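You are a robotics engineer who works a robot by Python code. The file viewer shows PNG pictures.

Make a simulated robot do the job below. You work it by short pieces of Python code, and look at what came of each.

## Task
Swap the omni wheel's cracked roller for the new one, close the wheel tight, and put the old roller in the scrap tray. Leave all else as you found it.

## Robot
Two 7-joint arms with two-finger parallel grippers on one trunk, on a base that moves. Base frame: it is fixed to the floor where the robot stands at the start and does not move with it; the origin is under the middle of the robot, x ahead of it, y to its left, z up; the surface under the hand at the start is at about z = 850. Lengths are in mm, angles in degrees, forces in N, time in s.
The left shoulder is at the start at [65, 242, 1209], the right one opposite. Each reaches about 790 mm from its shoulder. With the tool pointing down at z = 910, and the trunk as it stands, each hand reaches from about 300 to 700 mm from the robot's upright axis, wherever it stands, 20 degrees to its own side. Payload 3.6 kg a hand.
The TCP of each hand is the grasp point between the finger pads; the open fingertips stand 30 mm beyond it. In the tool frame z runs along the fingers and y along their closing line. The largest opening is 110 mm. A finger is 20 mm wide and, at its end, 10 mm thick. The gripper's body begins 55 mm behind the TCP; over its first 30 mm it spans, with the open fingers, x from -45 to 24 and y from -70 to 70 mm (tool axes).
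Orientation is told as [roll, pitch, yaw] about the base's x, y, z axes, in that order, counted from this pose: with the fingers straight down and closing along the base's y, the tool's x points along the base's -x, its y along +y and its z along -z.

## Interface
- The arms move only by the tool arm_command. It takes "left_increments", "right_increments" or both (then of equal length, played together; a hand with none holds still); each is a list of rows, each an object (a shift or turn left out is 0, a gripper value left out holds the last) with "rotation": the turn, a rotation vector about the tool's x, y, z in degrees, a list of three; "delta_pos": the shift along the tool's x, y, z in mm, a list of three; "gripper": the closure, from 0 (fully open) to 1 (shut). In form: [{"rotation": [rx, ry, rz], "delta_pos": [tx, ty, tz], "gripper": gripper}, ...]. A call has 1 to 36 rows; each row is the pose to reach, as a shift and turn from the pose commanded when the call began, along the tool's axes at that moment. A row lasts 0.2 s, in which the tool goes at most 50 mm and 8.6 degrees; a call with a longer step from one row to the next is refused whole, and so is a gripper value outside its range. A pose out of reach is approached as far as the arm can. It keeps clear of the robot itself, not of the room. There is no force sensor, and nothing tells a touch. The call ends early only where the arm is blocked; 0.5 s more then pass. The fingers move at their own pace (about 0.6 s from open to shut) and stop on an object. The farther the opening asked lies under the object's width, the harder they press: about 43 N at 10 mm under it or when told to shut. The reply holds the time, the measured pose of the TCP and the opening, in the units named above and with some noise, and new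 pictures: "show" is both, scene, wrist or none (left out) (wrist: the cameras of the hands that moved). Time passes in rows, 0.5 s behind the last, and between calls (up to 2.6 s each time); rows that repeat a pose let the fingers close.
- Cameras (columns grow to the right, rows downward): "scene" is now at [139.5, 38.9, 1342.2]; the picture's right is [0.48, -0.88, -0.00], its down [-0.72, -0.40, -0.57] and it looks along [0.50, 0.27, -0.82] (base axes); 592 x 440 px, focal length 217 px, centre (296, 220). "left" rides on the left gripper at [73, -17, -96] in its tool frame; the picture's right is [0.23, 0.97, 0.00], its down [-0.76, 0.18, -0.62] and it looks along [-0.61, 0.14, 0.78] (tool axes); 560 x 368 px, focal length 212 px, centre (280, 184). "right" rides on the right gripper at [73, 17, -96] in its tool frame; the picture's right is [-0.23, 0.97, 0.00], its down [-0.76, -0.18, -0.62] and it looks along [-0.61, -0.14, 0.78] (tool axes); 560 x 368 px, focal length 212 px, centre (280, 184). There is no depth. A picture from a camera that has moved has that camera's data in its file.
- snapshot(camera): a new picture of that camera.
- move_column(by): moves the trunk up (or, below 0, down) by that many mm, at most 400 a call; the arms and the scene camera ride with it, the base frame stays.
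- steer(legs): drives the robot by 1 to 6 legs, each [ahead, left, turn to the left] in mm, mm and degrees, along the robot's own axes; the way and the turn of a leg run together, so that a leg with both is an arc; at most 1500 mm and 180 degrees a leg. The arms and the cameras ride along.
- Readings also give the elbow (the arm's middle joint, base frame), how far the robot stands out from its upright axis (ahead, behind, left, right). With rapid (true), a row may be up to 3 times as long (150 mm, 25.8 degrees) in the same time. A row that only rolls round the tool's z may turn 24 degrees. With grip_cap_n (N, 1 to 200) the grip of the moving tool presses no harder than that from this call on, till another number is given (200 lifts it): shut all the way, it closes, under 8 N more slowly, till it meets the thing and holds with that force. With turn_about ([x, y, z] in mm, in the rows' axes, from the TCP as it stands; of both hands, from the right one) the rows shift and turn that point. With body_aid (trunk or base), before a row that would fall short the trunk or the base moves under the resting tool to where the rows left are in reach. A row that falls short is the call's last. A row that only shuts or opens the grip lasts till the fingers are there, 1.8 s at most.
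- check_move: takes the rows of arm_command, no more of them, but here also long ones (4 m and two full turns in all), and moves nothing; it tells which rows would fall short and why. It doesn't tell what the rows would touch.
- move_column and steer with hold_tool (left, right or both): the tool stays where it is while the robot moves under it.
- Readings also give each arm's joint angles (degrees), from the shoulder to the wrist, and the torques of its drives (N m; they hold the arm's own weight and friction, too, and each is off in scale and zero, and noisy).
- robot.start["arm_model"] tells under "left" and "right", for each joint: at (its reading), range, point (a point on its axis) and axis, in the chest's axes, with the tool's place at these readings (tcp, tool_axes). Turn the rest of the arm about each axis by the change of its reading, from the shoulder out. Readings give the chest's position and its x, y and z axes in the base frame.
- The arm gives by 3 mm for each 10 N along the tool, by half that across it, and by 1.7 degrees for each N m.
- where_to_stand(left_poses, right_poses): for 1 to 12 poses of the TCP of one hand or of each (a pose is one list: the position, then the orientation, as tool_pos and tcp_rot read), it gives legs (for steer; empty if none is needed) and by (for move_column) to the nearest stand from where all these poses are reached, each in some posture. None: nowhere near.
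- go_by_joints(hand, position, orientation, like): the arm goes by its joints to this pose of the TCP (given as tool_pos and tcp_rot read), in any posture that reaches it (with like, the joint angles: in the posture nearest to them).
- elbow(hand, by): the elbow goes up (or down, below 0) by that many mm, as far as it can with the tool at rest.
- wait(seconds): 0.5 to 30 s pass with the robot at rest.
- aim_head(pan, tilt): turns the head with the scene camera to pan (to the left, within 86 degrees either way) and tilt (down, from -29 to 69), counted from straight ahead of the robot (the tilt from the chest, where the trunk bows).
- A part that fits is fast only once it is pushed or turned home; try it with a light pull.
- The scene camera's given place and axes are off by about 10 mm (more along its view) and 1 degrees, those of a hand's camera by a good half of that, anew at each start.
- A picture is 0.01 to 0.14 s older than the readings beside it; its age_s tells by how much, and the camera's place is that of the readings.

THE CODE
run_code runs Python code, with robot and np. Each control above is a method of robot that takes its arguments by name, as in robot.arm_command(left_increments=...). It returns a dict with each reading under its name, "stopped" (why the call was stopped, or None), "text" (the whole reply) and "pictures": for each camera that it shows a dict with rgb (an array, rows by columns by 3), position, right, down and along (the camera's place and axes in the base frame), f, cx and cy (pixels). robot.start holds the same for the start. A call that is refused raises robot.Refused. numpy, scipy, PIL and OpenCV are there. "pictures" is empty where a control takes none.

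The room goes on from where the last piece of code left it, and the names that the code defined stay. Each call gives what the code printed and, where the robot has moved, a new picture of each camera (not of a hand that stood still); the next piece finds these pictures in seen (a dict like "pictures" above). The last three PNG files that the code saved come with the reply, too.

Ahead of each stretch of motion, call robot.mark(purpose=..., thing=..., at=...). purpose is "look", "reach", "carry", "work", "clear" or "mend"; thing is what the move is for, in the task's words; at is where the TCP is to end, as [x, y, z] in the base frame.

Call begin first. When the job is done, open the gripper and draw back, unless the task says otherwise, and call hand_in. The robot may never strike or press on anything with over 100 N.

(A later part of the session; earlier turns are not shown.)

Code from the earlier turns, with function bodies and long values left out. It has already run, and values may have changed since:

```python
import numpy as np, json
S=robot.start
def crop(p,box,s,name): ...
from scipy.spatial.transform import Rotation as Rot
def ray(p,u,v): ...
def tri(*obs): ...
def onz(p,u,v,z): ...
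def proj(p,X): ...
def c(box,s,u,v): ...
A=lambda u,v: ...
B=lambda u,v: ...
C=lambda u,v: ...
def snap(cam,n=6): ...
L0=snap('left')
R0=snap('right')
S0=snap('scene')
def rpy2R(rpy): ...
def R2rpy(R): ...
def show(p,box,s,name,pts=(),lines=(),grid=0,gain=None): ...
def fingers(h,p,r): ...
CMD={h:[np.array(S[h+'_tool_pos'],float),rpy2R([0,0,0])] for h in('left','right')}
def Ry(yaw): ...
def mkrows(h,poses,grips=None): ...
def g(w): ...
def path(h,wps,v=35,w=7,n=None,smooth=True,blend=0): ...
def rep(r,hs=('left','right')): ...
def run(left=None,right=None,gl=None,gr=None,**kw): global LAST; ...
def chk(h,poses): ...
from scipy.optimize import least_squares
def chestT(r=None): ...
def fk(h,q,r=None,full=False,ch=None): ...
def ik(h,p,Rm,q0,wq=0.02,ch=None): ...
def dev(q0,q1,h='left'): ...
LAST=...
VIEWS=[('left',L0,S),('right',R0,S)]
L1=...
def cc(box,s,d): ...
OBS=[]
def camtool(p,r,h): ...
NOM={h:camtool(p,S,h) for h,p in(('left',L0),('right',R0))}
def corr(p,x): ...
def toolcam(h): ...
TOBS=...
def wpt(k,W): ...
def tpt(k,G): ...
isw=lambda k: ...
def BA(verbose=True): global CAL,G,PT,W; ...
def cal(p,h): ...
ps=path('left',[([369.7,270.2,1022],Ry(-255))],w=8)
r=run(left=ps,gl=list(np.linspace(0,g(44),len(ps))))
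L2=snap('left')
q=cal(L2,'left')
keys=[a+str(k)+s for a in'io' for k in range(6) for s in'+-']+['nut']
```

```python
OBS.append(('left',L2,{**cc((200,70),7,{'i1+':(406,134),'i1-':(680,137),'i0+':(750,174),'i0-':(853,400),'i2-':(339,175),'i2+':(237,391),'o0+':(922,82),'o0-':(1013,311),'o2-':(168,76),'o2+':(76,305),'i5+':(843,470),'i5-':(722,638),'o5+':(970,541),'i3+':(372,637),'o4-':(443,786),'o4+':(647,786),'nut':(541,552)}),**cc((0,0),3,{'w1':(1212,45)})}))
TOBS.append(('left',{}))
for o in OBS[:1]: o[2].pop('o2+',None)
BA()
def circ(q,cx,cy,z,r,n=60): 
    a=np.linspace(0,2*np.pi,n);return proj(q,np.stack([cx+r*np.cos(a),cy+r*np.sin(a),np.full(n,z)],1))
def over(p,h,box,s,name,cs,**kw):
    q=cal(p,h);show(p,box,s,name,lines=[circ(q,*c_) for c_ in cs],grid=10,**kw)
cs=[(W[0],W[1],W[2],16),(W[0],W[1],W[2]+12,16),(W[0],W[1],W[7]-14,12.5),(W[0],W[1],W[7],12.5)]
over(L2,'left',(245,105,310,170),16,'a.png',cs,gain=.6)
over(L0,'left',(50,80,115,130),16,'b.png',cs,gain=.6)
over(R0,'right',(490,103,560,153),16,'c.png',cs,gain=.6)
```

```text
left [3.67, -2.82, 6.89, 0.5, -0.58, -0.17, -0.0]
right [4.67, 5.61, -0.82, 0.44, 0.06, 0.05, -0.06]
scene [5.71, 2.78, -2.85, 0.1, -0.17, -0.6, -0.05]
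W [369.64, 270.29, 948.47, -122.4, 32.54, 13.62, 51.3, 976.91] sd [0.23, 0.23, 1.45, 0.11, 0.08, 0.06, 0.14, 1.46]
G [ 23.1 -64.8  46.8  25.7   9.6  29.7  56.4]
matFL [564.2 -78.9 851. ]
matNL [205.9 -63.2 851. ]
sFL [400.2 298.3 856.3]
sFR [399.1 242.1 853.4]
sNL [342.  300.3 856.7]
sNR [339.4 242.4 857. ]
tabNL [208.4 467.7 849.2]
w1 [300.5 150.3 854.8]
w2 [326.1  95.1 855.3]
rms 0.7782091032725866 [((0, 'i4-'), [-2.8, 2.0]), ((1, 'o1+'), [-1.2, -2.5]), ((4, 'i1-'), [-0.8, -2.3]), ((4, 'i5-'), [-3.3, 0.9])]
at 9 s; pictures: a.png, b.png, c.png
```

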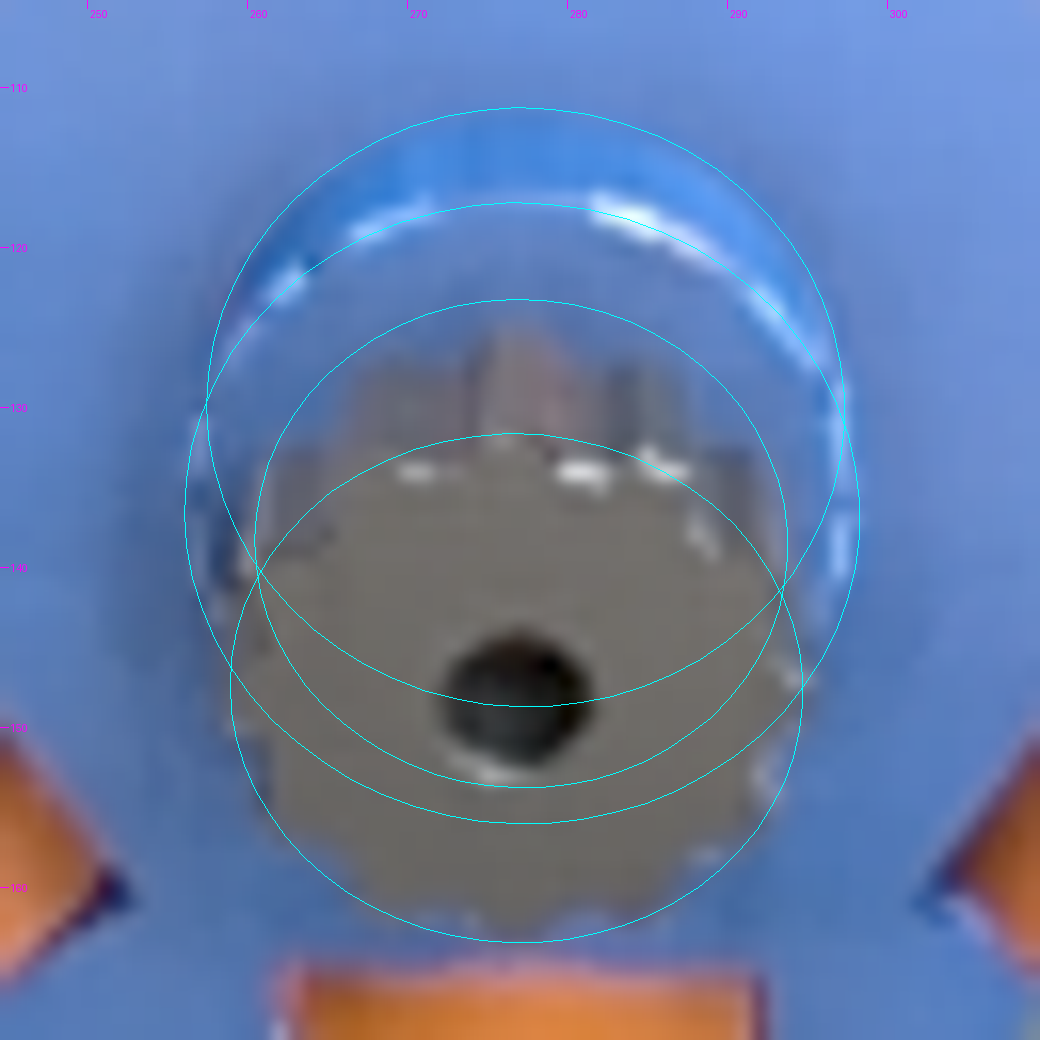

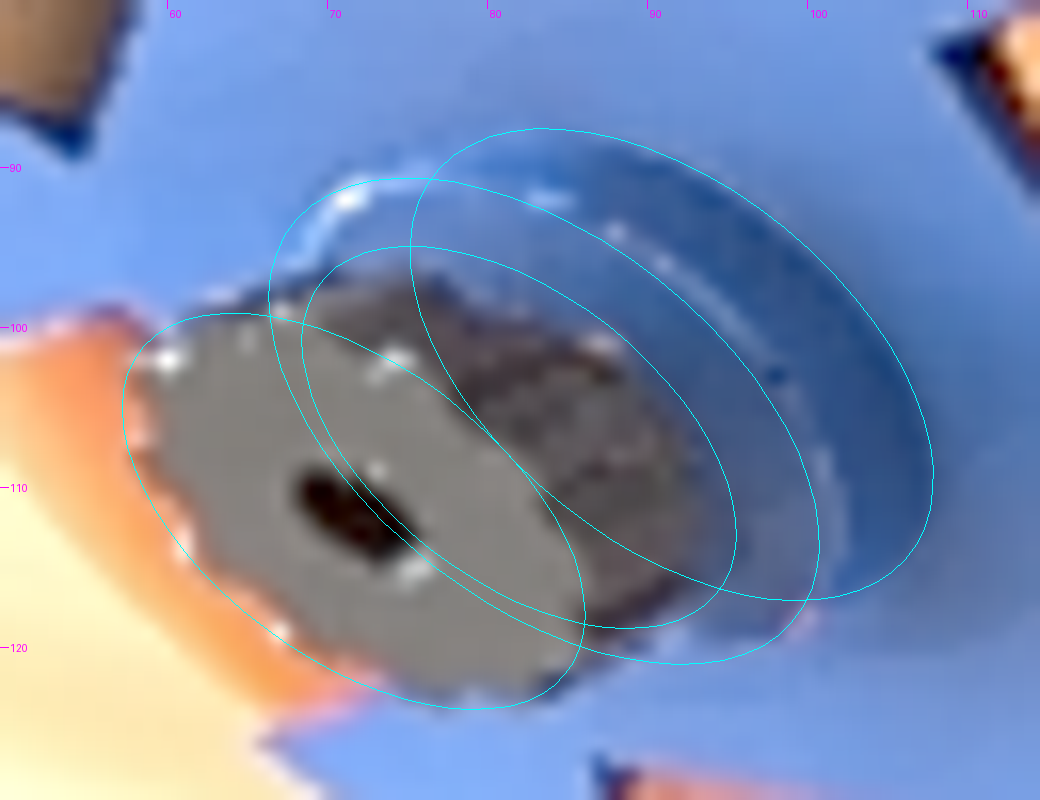

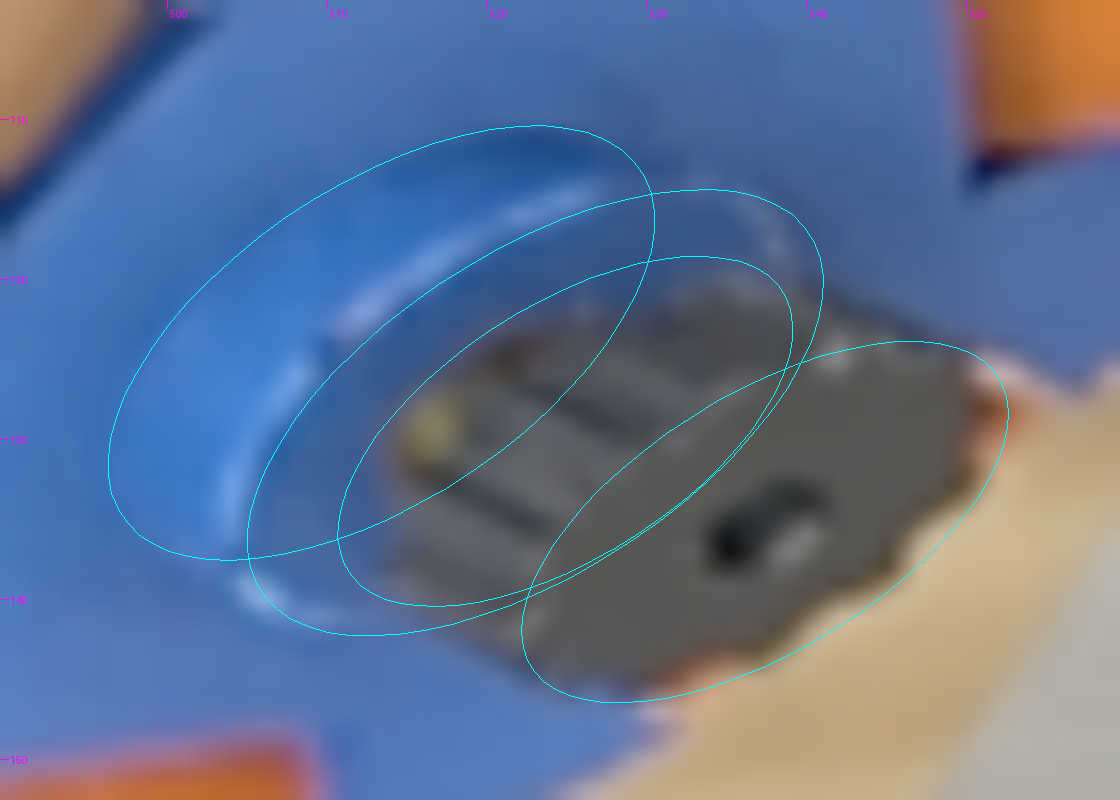

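```python
CX,CY=369.6,270.3
robot.mark(purpose='reach',thing='thumb nut of the omni wheel',at=[CX,CY,993])
ps=path('left',[([CX,CY,993],Ry(-257))],v=12)
ps+= [ps[-1]]*2
r=run(left=ps,gl=[g(44)]*(len(ps)-2)+[g(44),1])
L3=snap('left');VIEWS.append(('left',L3,r));print(camtool(L3,r,'left')[0])
robot.mark(purpose='work',thing='thumb nut of the omni wheel',at=[CX,CY,993])
ps=[([CX,CY,993],Ry(y)) for y in (-253,-245,-233,-219,-207)]
r=run(left=ps)
L4=snap('left');VIEWS.append(('left',L4,r));print(camtool(L4,r,'left')[0])
show(L3,(190,50,370,230),5,'a.png',grid=10,pts=[proj(cal(L3,'left'),wpt(k,W)) for k in keys])
show(L4,(190,50,370,230),5,'b.png',grid=10,pts=[proj(cal(L4,'left'),wpt(k,W)) for k in keys])
R1=snap('right')
show(R1,(420,55,560,175),7,'c.png',grid=10,gain=0.7,pts=[proj(cal(R1,'right'),wpt(k,W)) for k in keys])
```

```text
left pos [369.8, 270.7, 990.5] rot [0.1, -0.1, 102.9] w 23.8 | cmd [369.6 270.3 993. ] [  0.   0. 103.]
   q [52.9, 58.1, -43.7, 130.2, 130.6, -139.6, -142.6] tq [8.08, 3.96, 5.84, 1.78, -0.31, -0.34, 0.08] elb [211.4, 498.4, 1095.5]
t 11.3 stopped None chest [46.2, -0.6, 1210.2]
[ 73.6 -16.9 -97. ]
left pos [370.1, 270.8, 990.6] rot [0.1, -0.1, 153.2] w 23.8 | cmd [369.6 270.3 993. ] [  0.   0. 153.]
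   q [59.3, 61.0, -52.0, 130.0, 126.4, -130.9, -97.6] tq [8.3, 3.37, 6.71, 2.76, 0.32, 0.01, 0.02] elb [210.2, 504.1, 1120.2]
t 13.2 stopped None chest [45.6, -0.2, 1212.5]
[ 72.8 -16.1 -96.2]
at 13 s; pictures: scene, left, a.png, b.png, c.png
```

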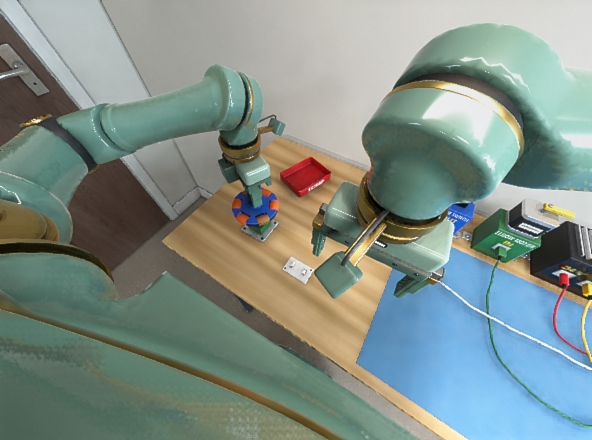

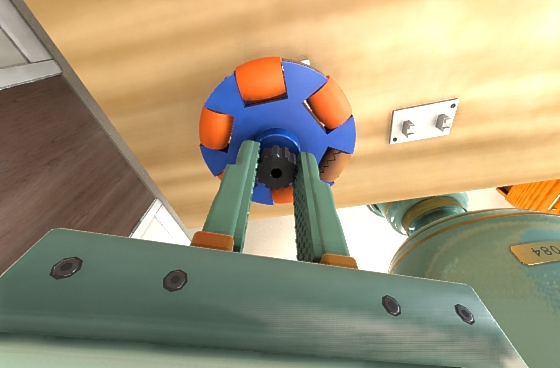

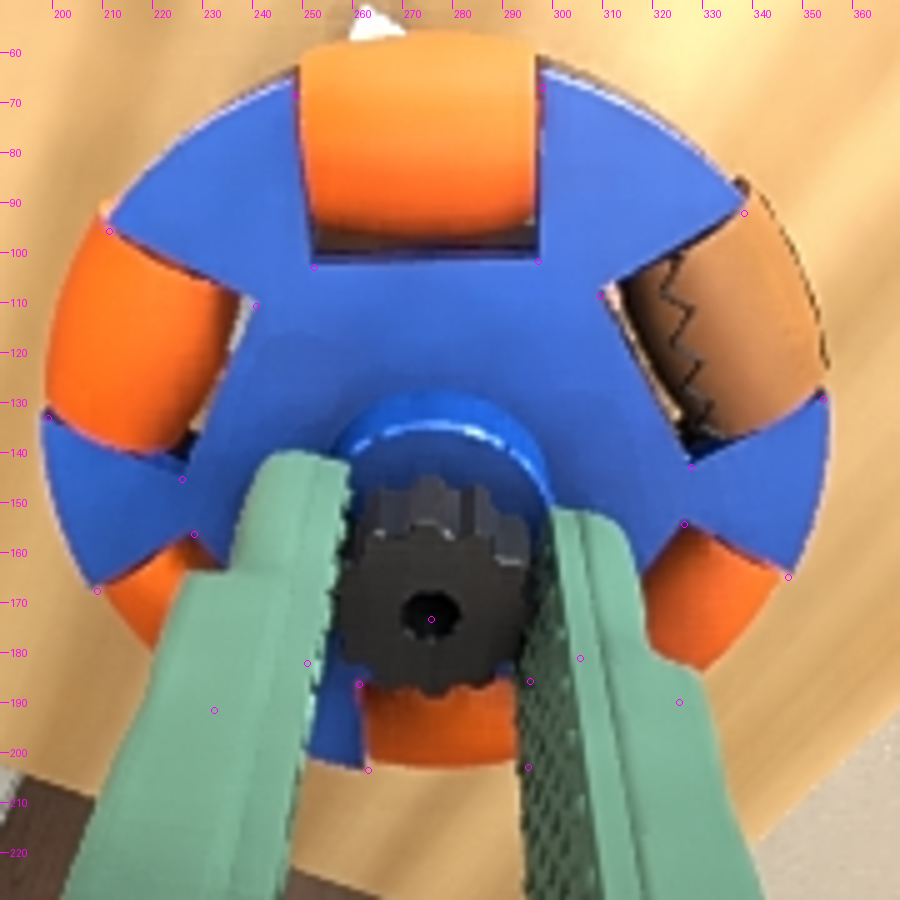

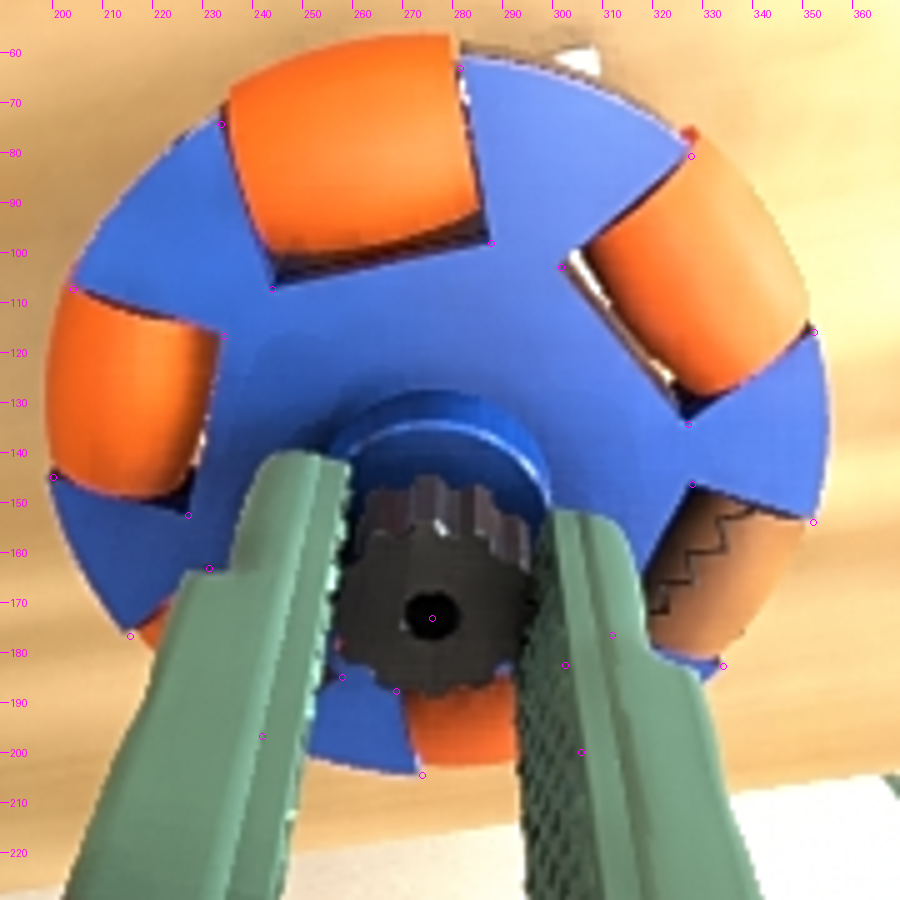

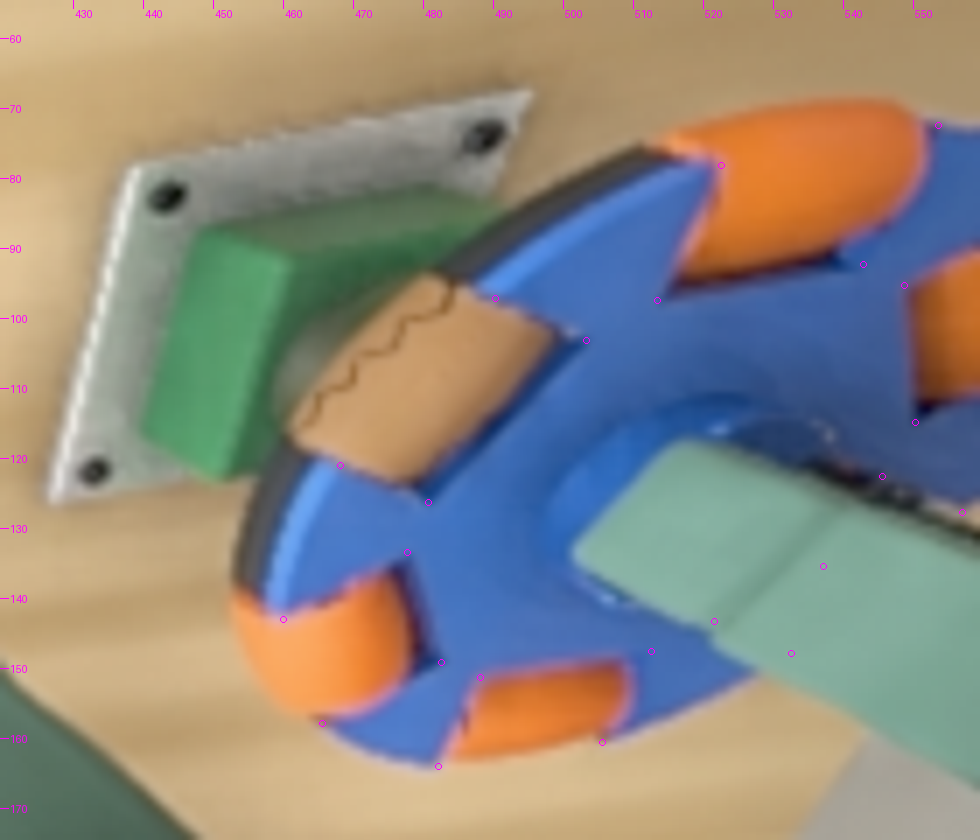

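```python
def turn(y0,y1,z0,z1,step=22,xy=None):
    n=int(np.ceil(abs(y1-y0)/step))+1
    vv=np.ones(n);vv[0]=vv[-1]=.5;t=np.cumsum(vv)/vv.sum()
    xy=xy or (CX,CY)
    return [([xy[0],xy[1],z0+(z1-z0)*s],Ry(y0+(y1-y0)*s)) for s in t]
def look(n=4):
    p=snap('left',n);VIEWS.append(('left',p,LAST));ct=camtool(p,LAST,'left')[0]
    Rm=rpy2R(LAST['left_tcp_rot']);print('cam-implied tcp',p['position']-Rm@np.array([73,-16.7,-95.5]));return p
ps=turn(-207,50,993,994.5)
chk('left',ps)
r=run(left=ps)
L5=look()
show(L5,(190,50,370,230),5,'a.png',grid=10,pts=[proj(cal(L5,'left'),wpt(k,W)) for k in keys])
show(L5,(245,120,310,195),12,'b.png',grid=10,gain=.6)
show(L3,(245,120,310,195),12,'c.png',grid=10,gain=.6)
```

```text
left hand would fall short: row 9, 10, 11, 12, 13 (row 9: joint 6, 7 at its end (1 is at the shoulder); short by 2.0 mm and 79.0 degrees; another posture of the arm reaches the last pose; with body_aid the robot looks for a place from which the rows are in reach)
left pos [370.5, 268.9, 992.0] rot [-0.1, 0.1, 50.2] w 23.8 | cmd [369.6 270.3 994.5] [ 0.  0. 50.]
   q [89.2, 66.4, -86.5, 130.3, 119.7, -108.2, 148.7] tq [8.6, 0.97, 7.97, 1.61, 0.2, 0.05, 0.05] elb [216.9, 515.3, 1191.3]
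t 16.2 stopped None chest [45.2, 0.5, 1212.2]
cam-implied tcp [369.4 270.8 992.9]
at 16 s; pictures: scene, left, a.png, b.png, c.png
```

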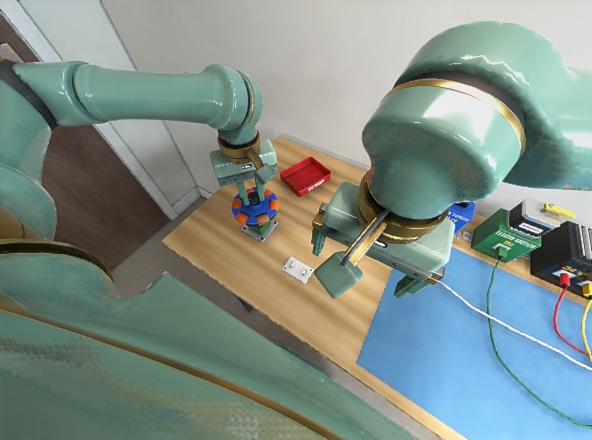

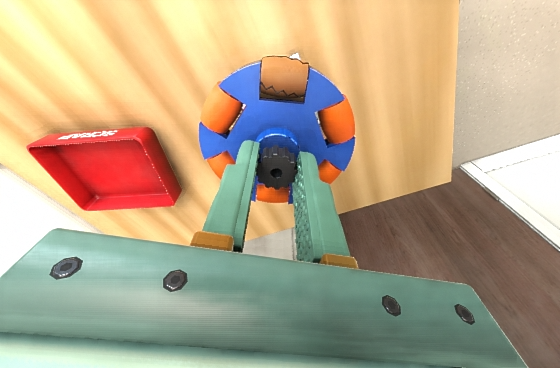

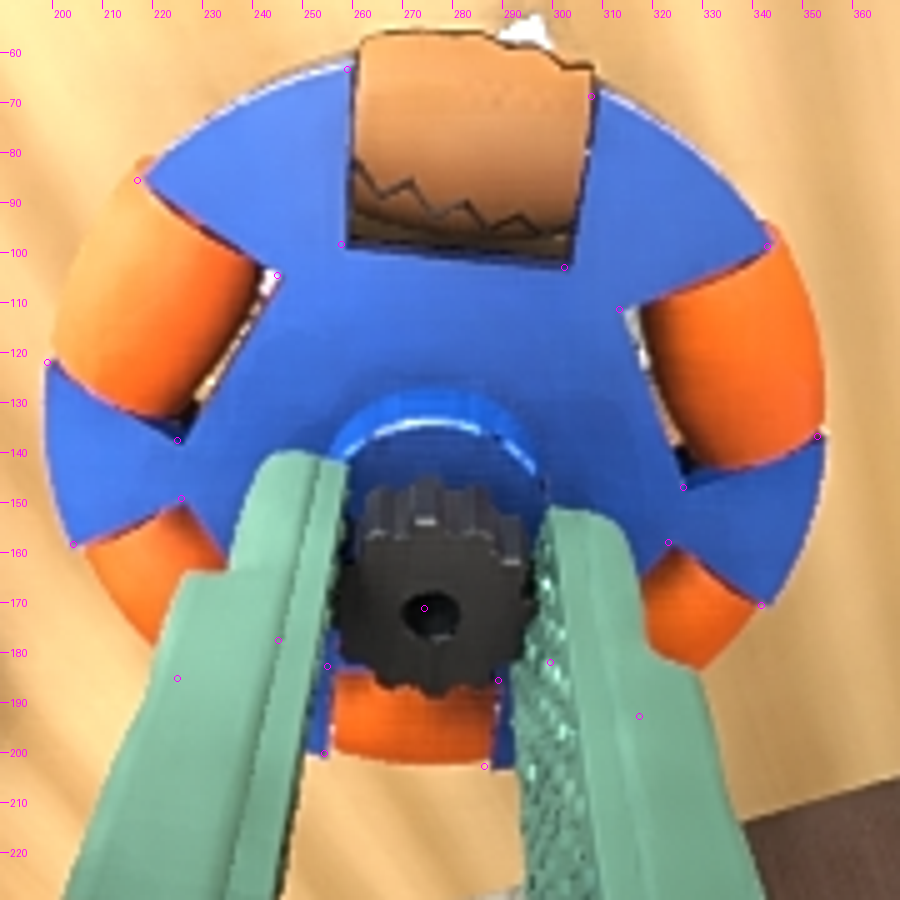

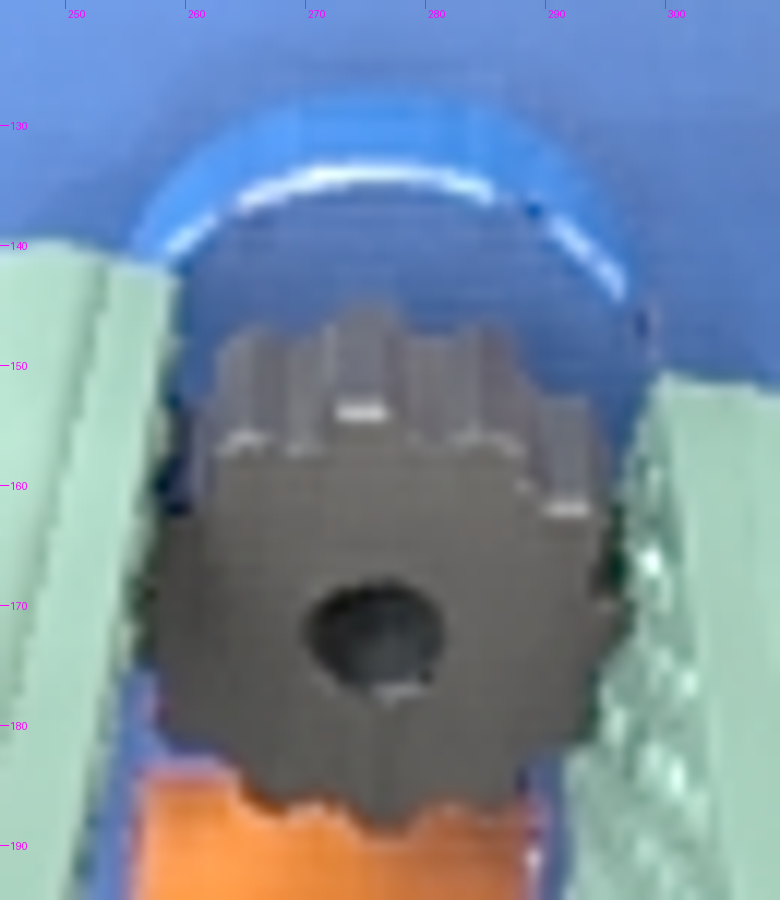

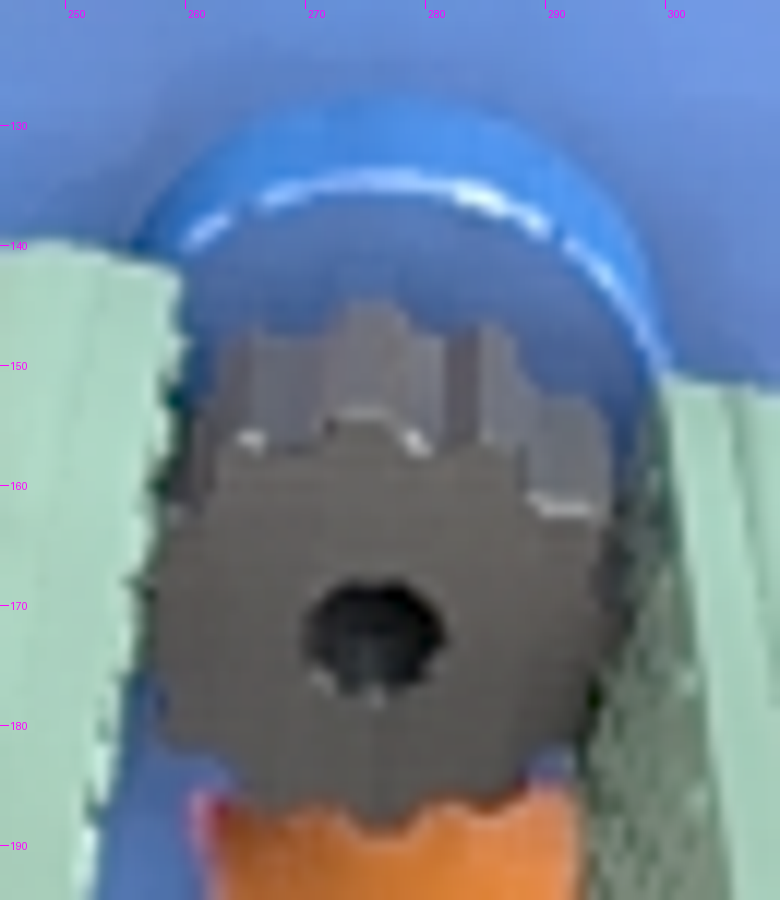

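```python
YAW=50;TOT=307
def stroke(z_in,z_out,ya=-250,yb=55):
    global YAW,TOT
    z0=CMD['left'][0][2]
    back=turn(YAW,ya,z0,z_in,step=23)
    ps=[(CMD['left'][0],CMD['left'][1])]+back+[back[-1]]
    gs=[g(38)]*(len(ps)-1)+[1]
    fw=turn(ya,yb,z_in,z_out,step=23)
    r=run(left=ps+fw,gl=gs+[1]*len(fw))
    YAW=yb;TOT+=yb-ya;print('total',TOT)
    return r
def fitz(p,guess=None):
    pass
robot.mark(purpose='work',thing='thumb nut of the omni wheel',at=[CX,CY,998])
r=stroke(994,998)
L6=look()
show(L6,(190,50,370,230),5,'a.png',grid=10,pts=[proj(cal(L6,'left'),wpt(k,W)) for k in keys])
show(L6,(245,120,310,195),12,'b.png',grid=10,gain=.6)
```

```text
left pos [370.0, 270.2, 995.8] rot [0.0, 0.1, 55.2] w 23.8 | cmd [369.6 270.3 998. ] [ 0.  0. 55.]
   q [91.7, 66.4, -88.6, 130.3, 120.3, -107.5, 153.4] tq [9.39, 0.37, 8.45, 0.78, 0.32, 0.0, 0.05] elb [215.7, 517.5, 1195.4]
t 23.8 stopped None chest [45.5, 0.6, 1211.9]
total 612
cam-implied tcp [370.2 270.8 995.1]
at 24 s; pictures: scene, left, a.png, b.png
```

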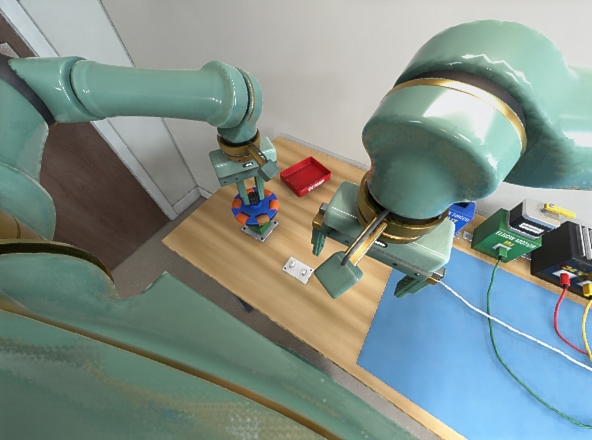

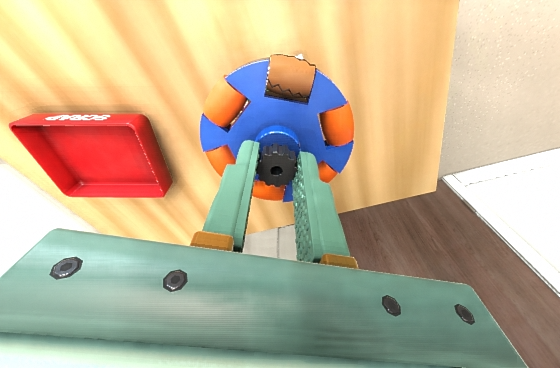

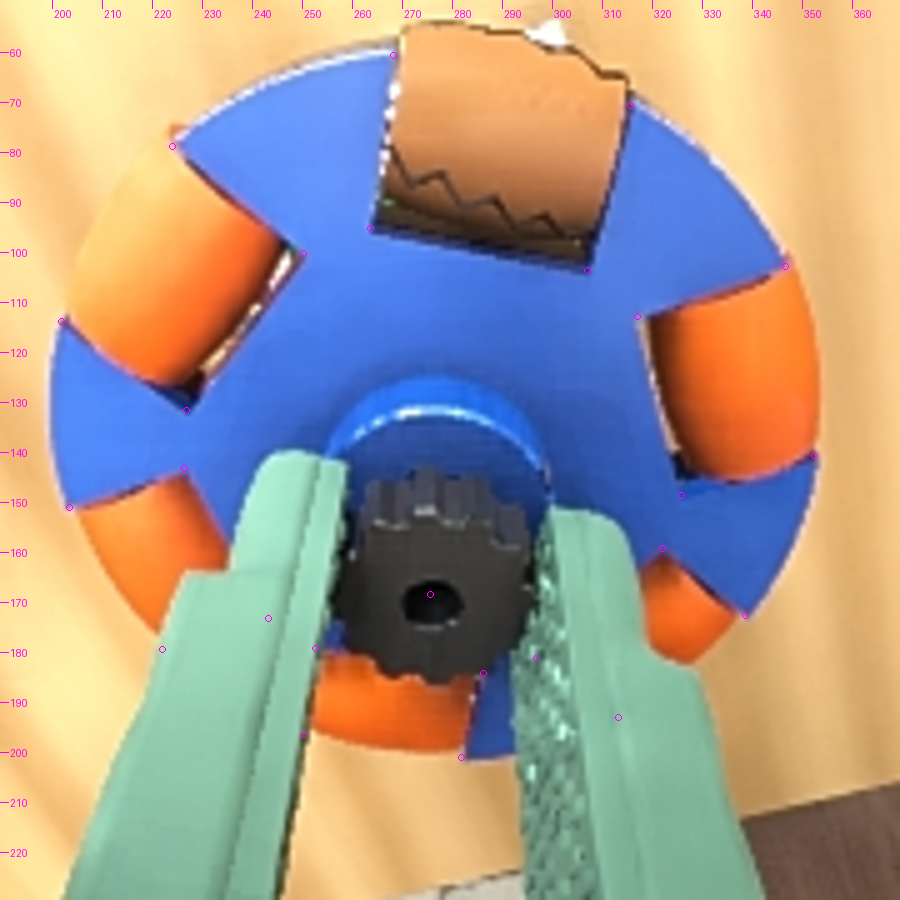

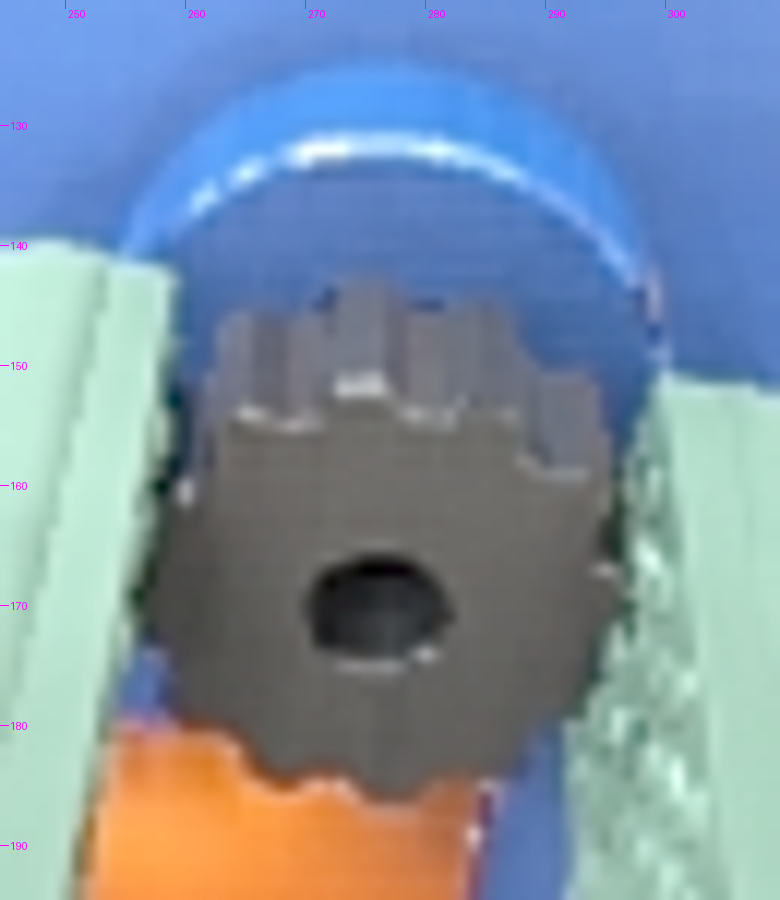

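```python
r=stroke(994.5,998.5)
L7=look()
show(L7,(245,120,310,195),12,'b.png',grid=10,gain=.6)
R1=snap('right');show(R1,(480,95,560,165),12,'c.png',grid=10,gain=0.6)
```

```text
left pos [368.3, 270.0, 995.6] rot [0.2, 0.0, 55.1] w 24.1 | cmd [369.6 270.3 998.5] [ 0.  0. 55.]
   q [92.2, 66.3, -89.2, 130.3, 120.3, -107.5, 153.4] tq [8.81, -0.06, 7.75, 1.64, 0.14, 0.07, 0.05] elb [217.8, 515.2, 1198.3]
t 31.4 stopped None chest [45.2, 0.5, 1212.4]
total 917
cam-implied tcp [370.3 270.4 996. ]
at 31 s; pictures: scene, b.png, c.png
```

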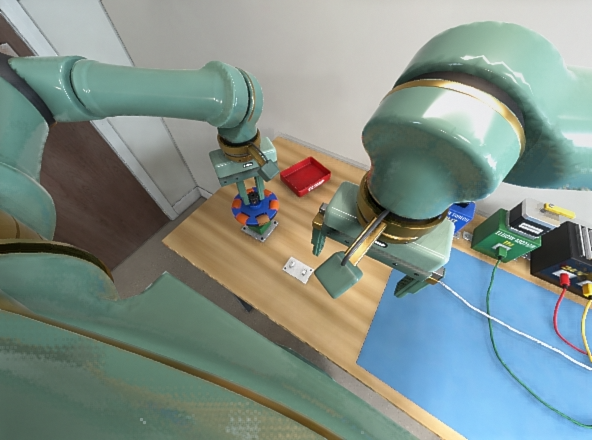

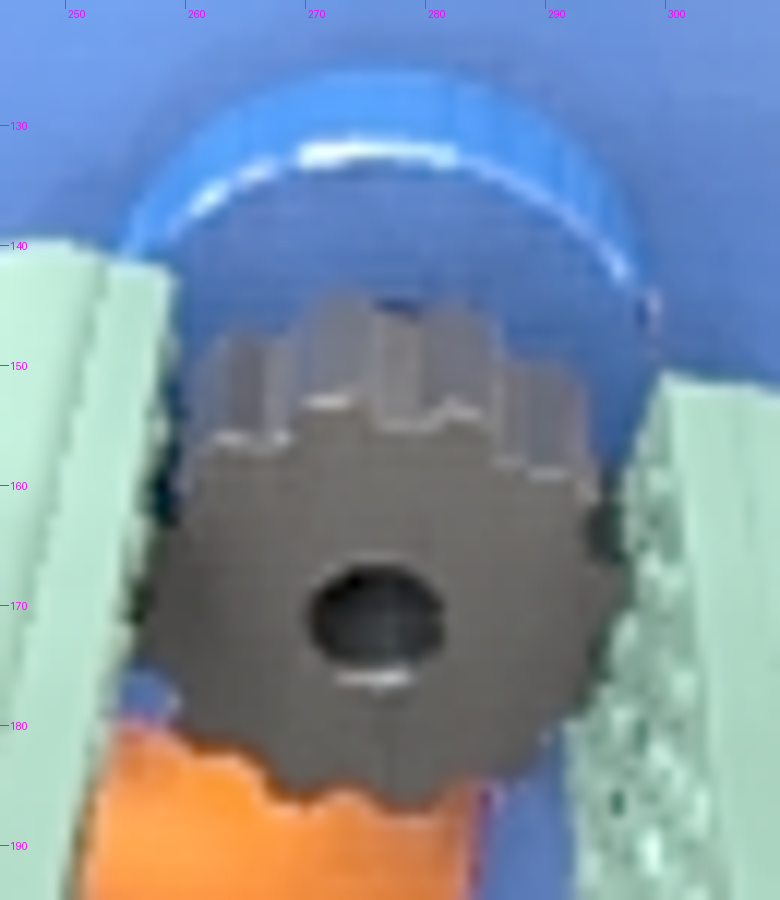

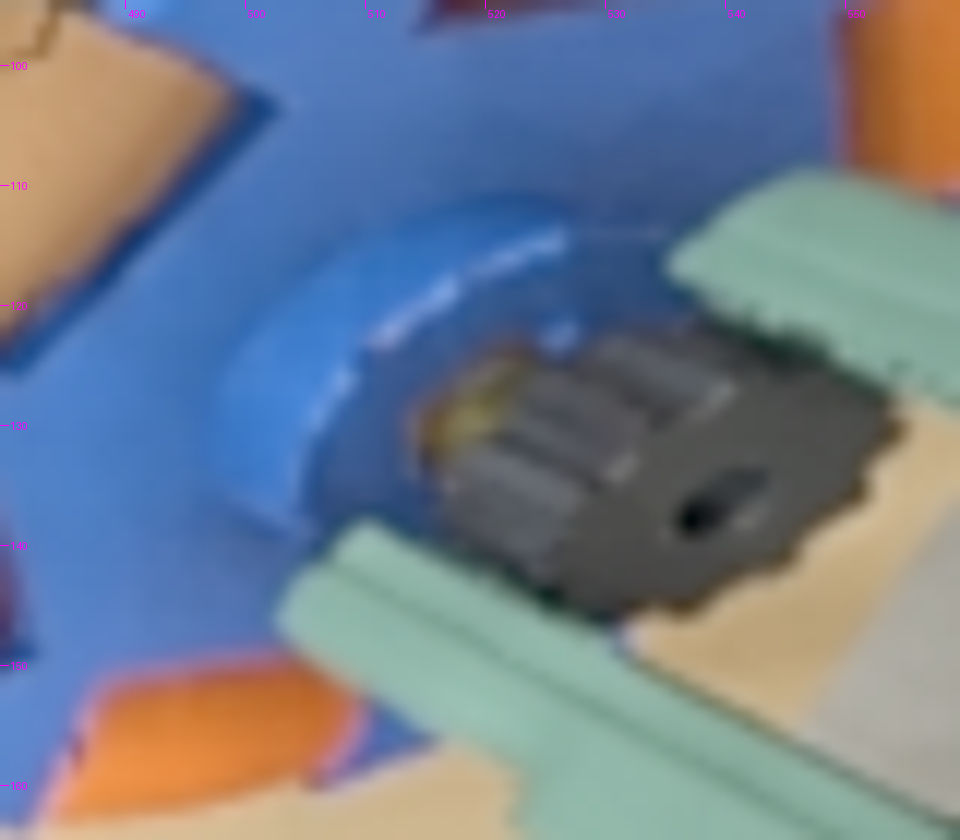

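```python
r=stroke(995,999,ya=-245)
L8=look()
show(L8,(245,120,310,195),12,'b.png',grid=10,gain=.6)
R1=snap('right');show(R1,(480,95,560,165),12,'c.png',grid=10,gain=0.6)
```

```text
left pos [369.7, 271.1, 995.9] rot [0.1, 0.0, 55.1] w 24.1 | cmd [369.6 270.3 999. ] [ 0.  0. 55.]
   q [92.1, 66.3, -89.1, 130.2, 120.2, -107.4, 153.3] tq [9.13, 0.82, 8.73, 1.28, 0.04, 0.01, 0.06] elb [217.8, 515.2, 1198.3]
t 39.1 stopped None chest [45.8, 0.1, 1211.5]
total 1217
cam-implied tcp [370.5 270.7 995.8]
at 39 s; pictures: scene, b.png, c.png
```

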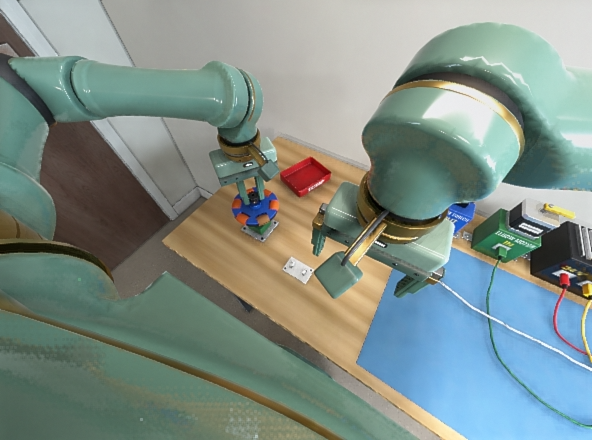

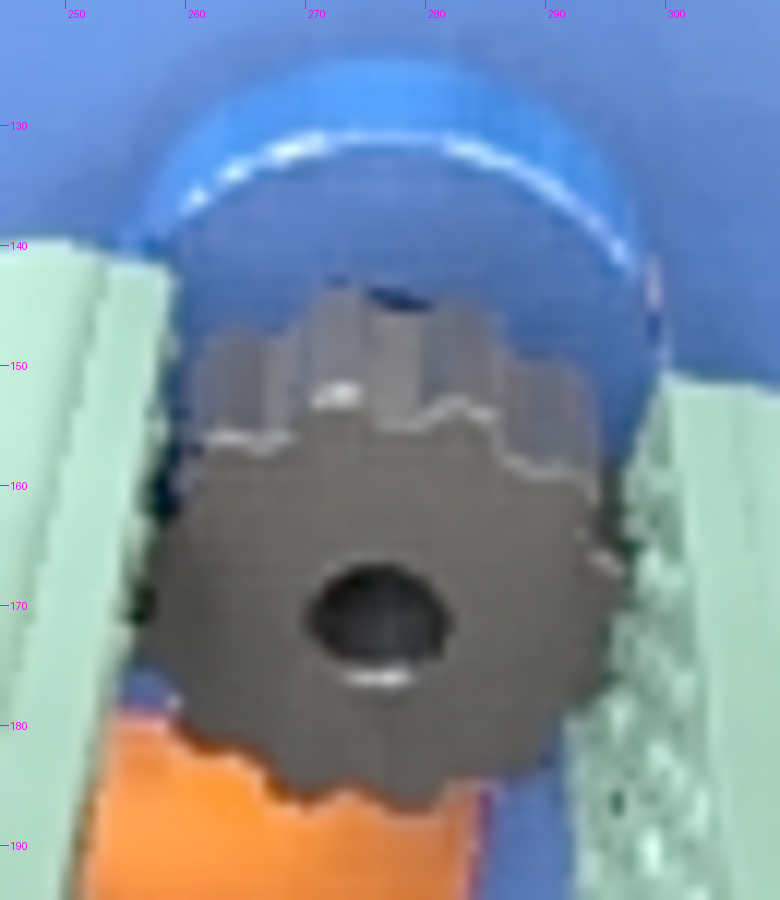

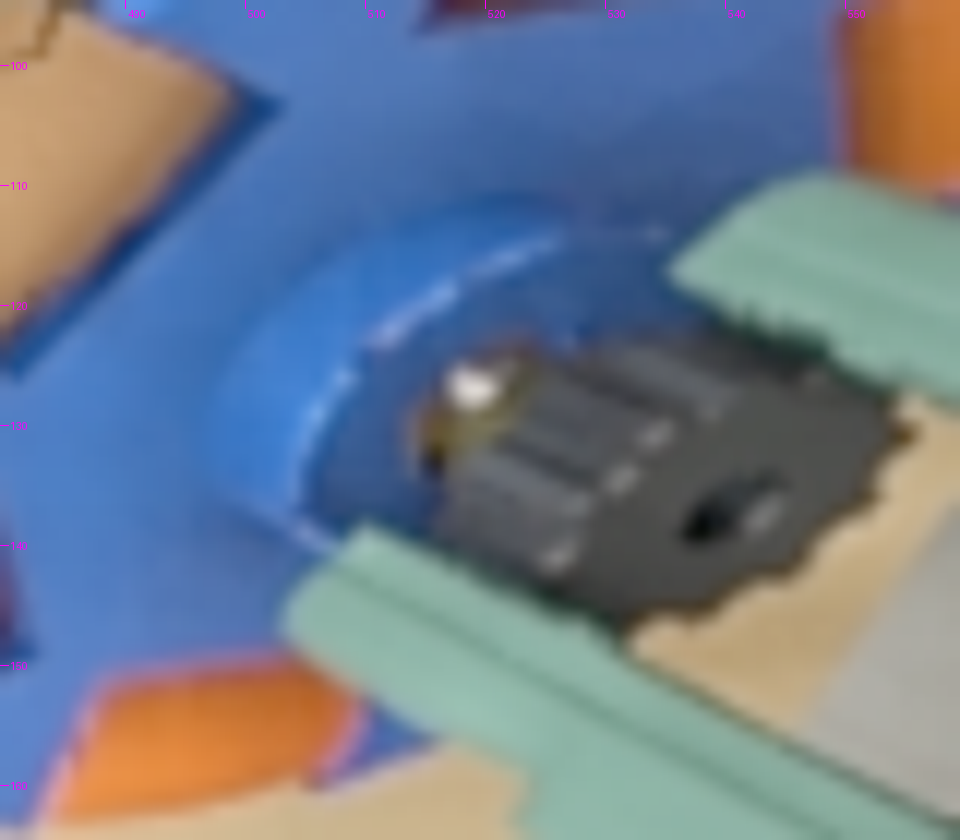

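```python
r=stroke(996,1000,ya=-245)
L9=look()
show(L9,(245,120,310,195),12,'b.png',grid=10,gain=.6)
R1=snap('right');show(R1,(480,95,560,165),12,'c.png',grid=10,gain=0.6)
```

```text
left pos [369.3, 269.6, 999.7] rot [0.0, -0.1, 55.2] w 24.1 | cmd [ 369.6  270.3 1000. ] [ 0.  0. 55.]
   q [92.6, 66.3, -89.2, 130.4, 120.8, -107.7, 153.8] tq [7.11, 1.08, 6.03, 0.52, 0.13, -0.12, -0.02] elb [218.8, 514.9, 1197.0]
t 46.7 stopped None chest [45.6, -0.6, 1211.9]
total 1517
cam-implied tcp [ 368.6  270.4 1000. ]
at 47 s; pictures: scene, left, b.png, c.png
```

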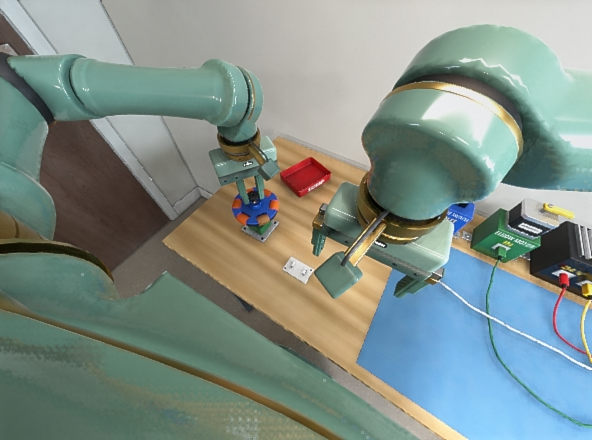

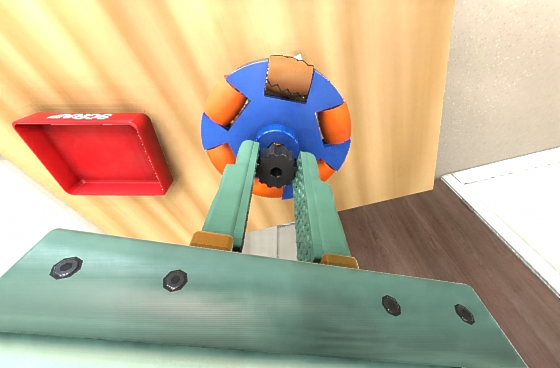

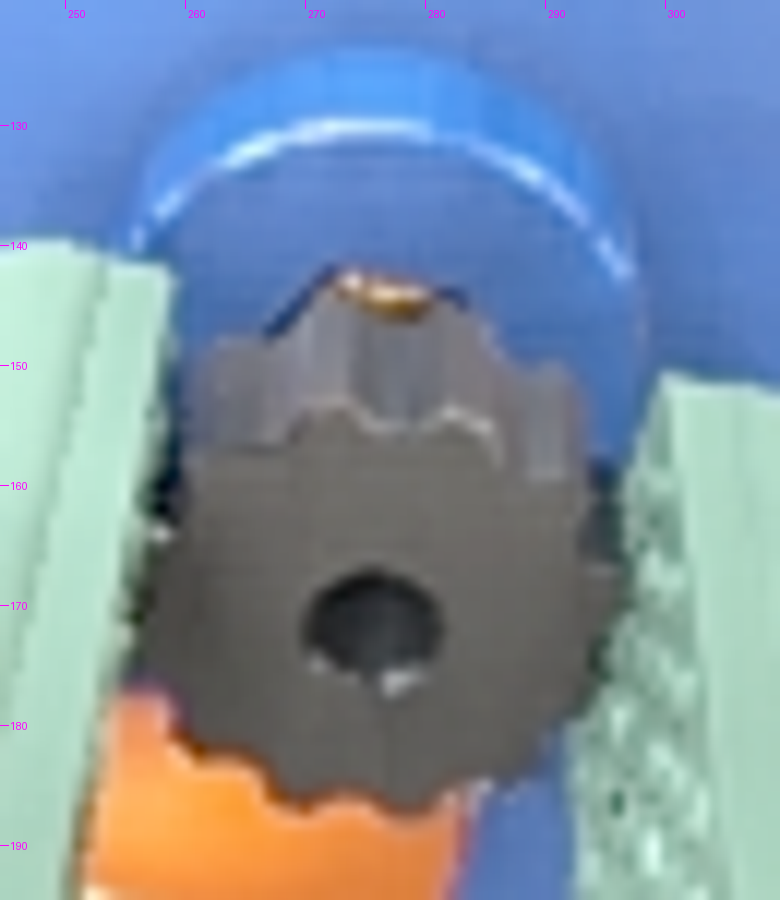

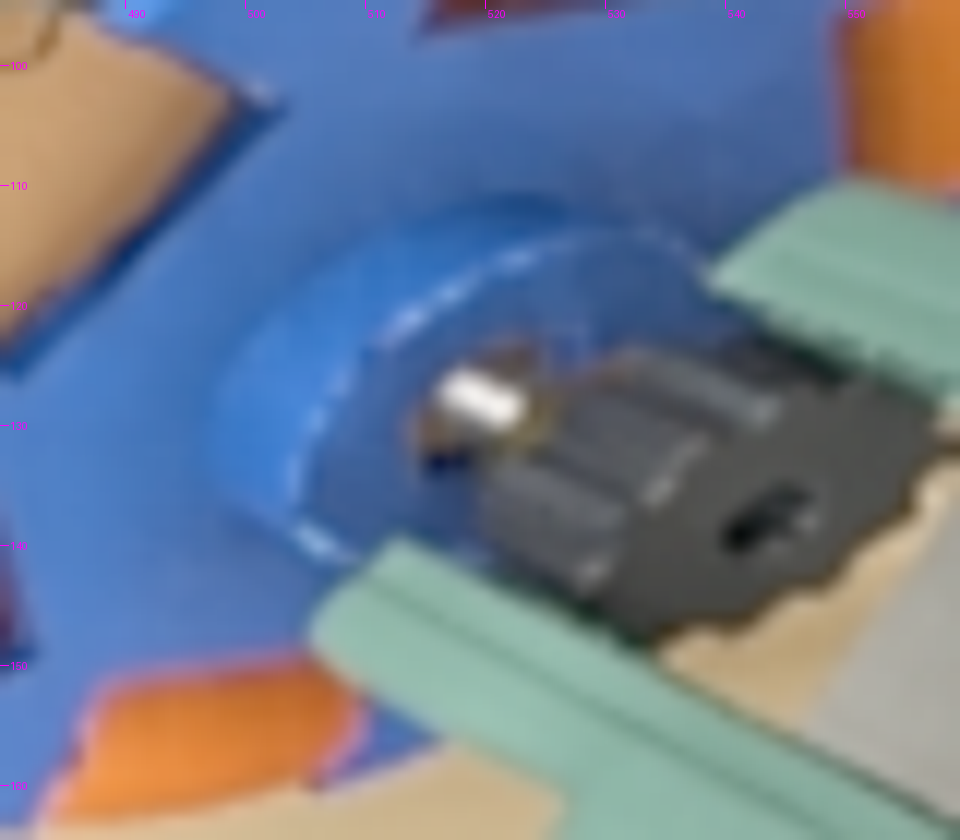

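```python
NUT=np.array([485,385.])
robot.mark(purpose='carry',thing='thumb nut, to a free spot on the bench',at=[485,385,882])
ps=path('left',[([CX,CY,1035],Ry(55))],v=12)
r=run(left=ps)
L10=look()
show(L10,(200,60,360,200),7,'b.png',grid=10,gain=.6)
R1=snap('right');show(R1,(480,95,560,175),12,'c.png',grid=10,gain=0.6)
S1=snap('scene');show(S1,(220,150,300,230),12,'a.png',grid=10,gain=0.6)
```

```text
left pos [368.0, 270.1, 1033.6] rot [0.1, 0.1, 55.0] w 24.1 | cmd [ 369.6  270.3 1035. ] [ 0.  0. 55.]
   q [98.2, 66.4, -88.2, 130.4, 128.8, -112.3, 155.8] tq [6.83, -0.22, 6.2, 0.33, -0.05, -0.02, 0.08] elb [218.9, 516.2, 1214.3]
t 48.8 stopped None chest [45.5, -0.5, 1211.9]
cam-implied tcp [ 370.8  269.9 1033.2]
at 49 s; pictures: scene, left, b.png, c.png, a.png
```

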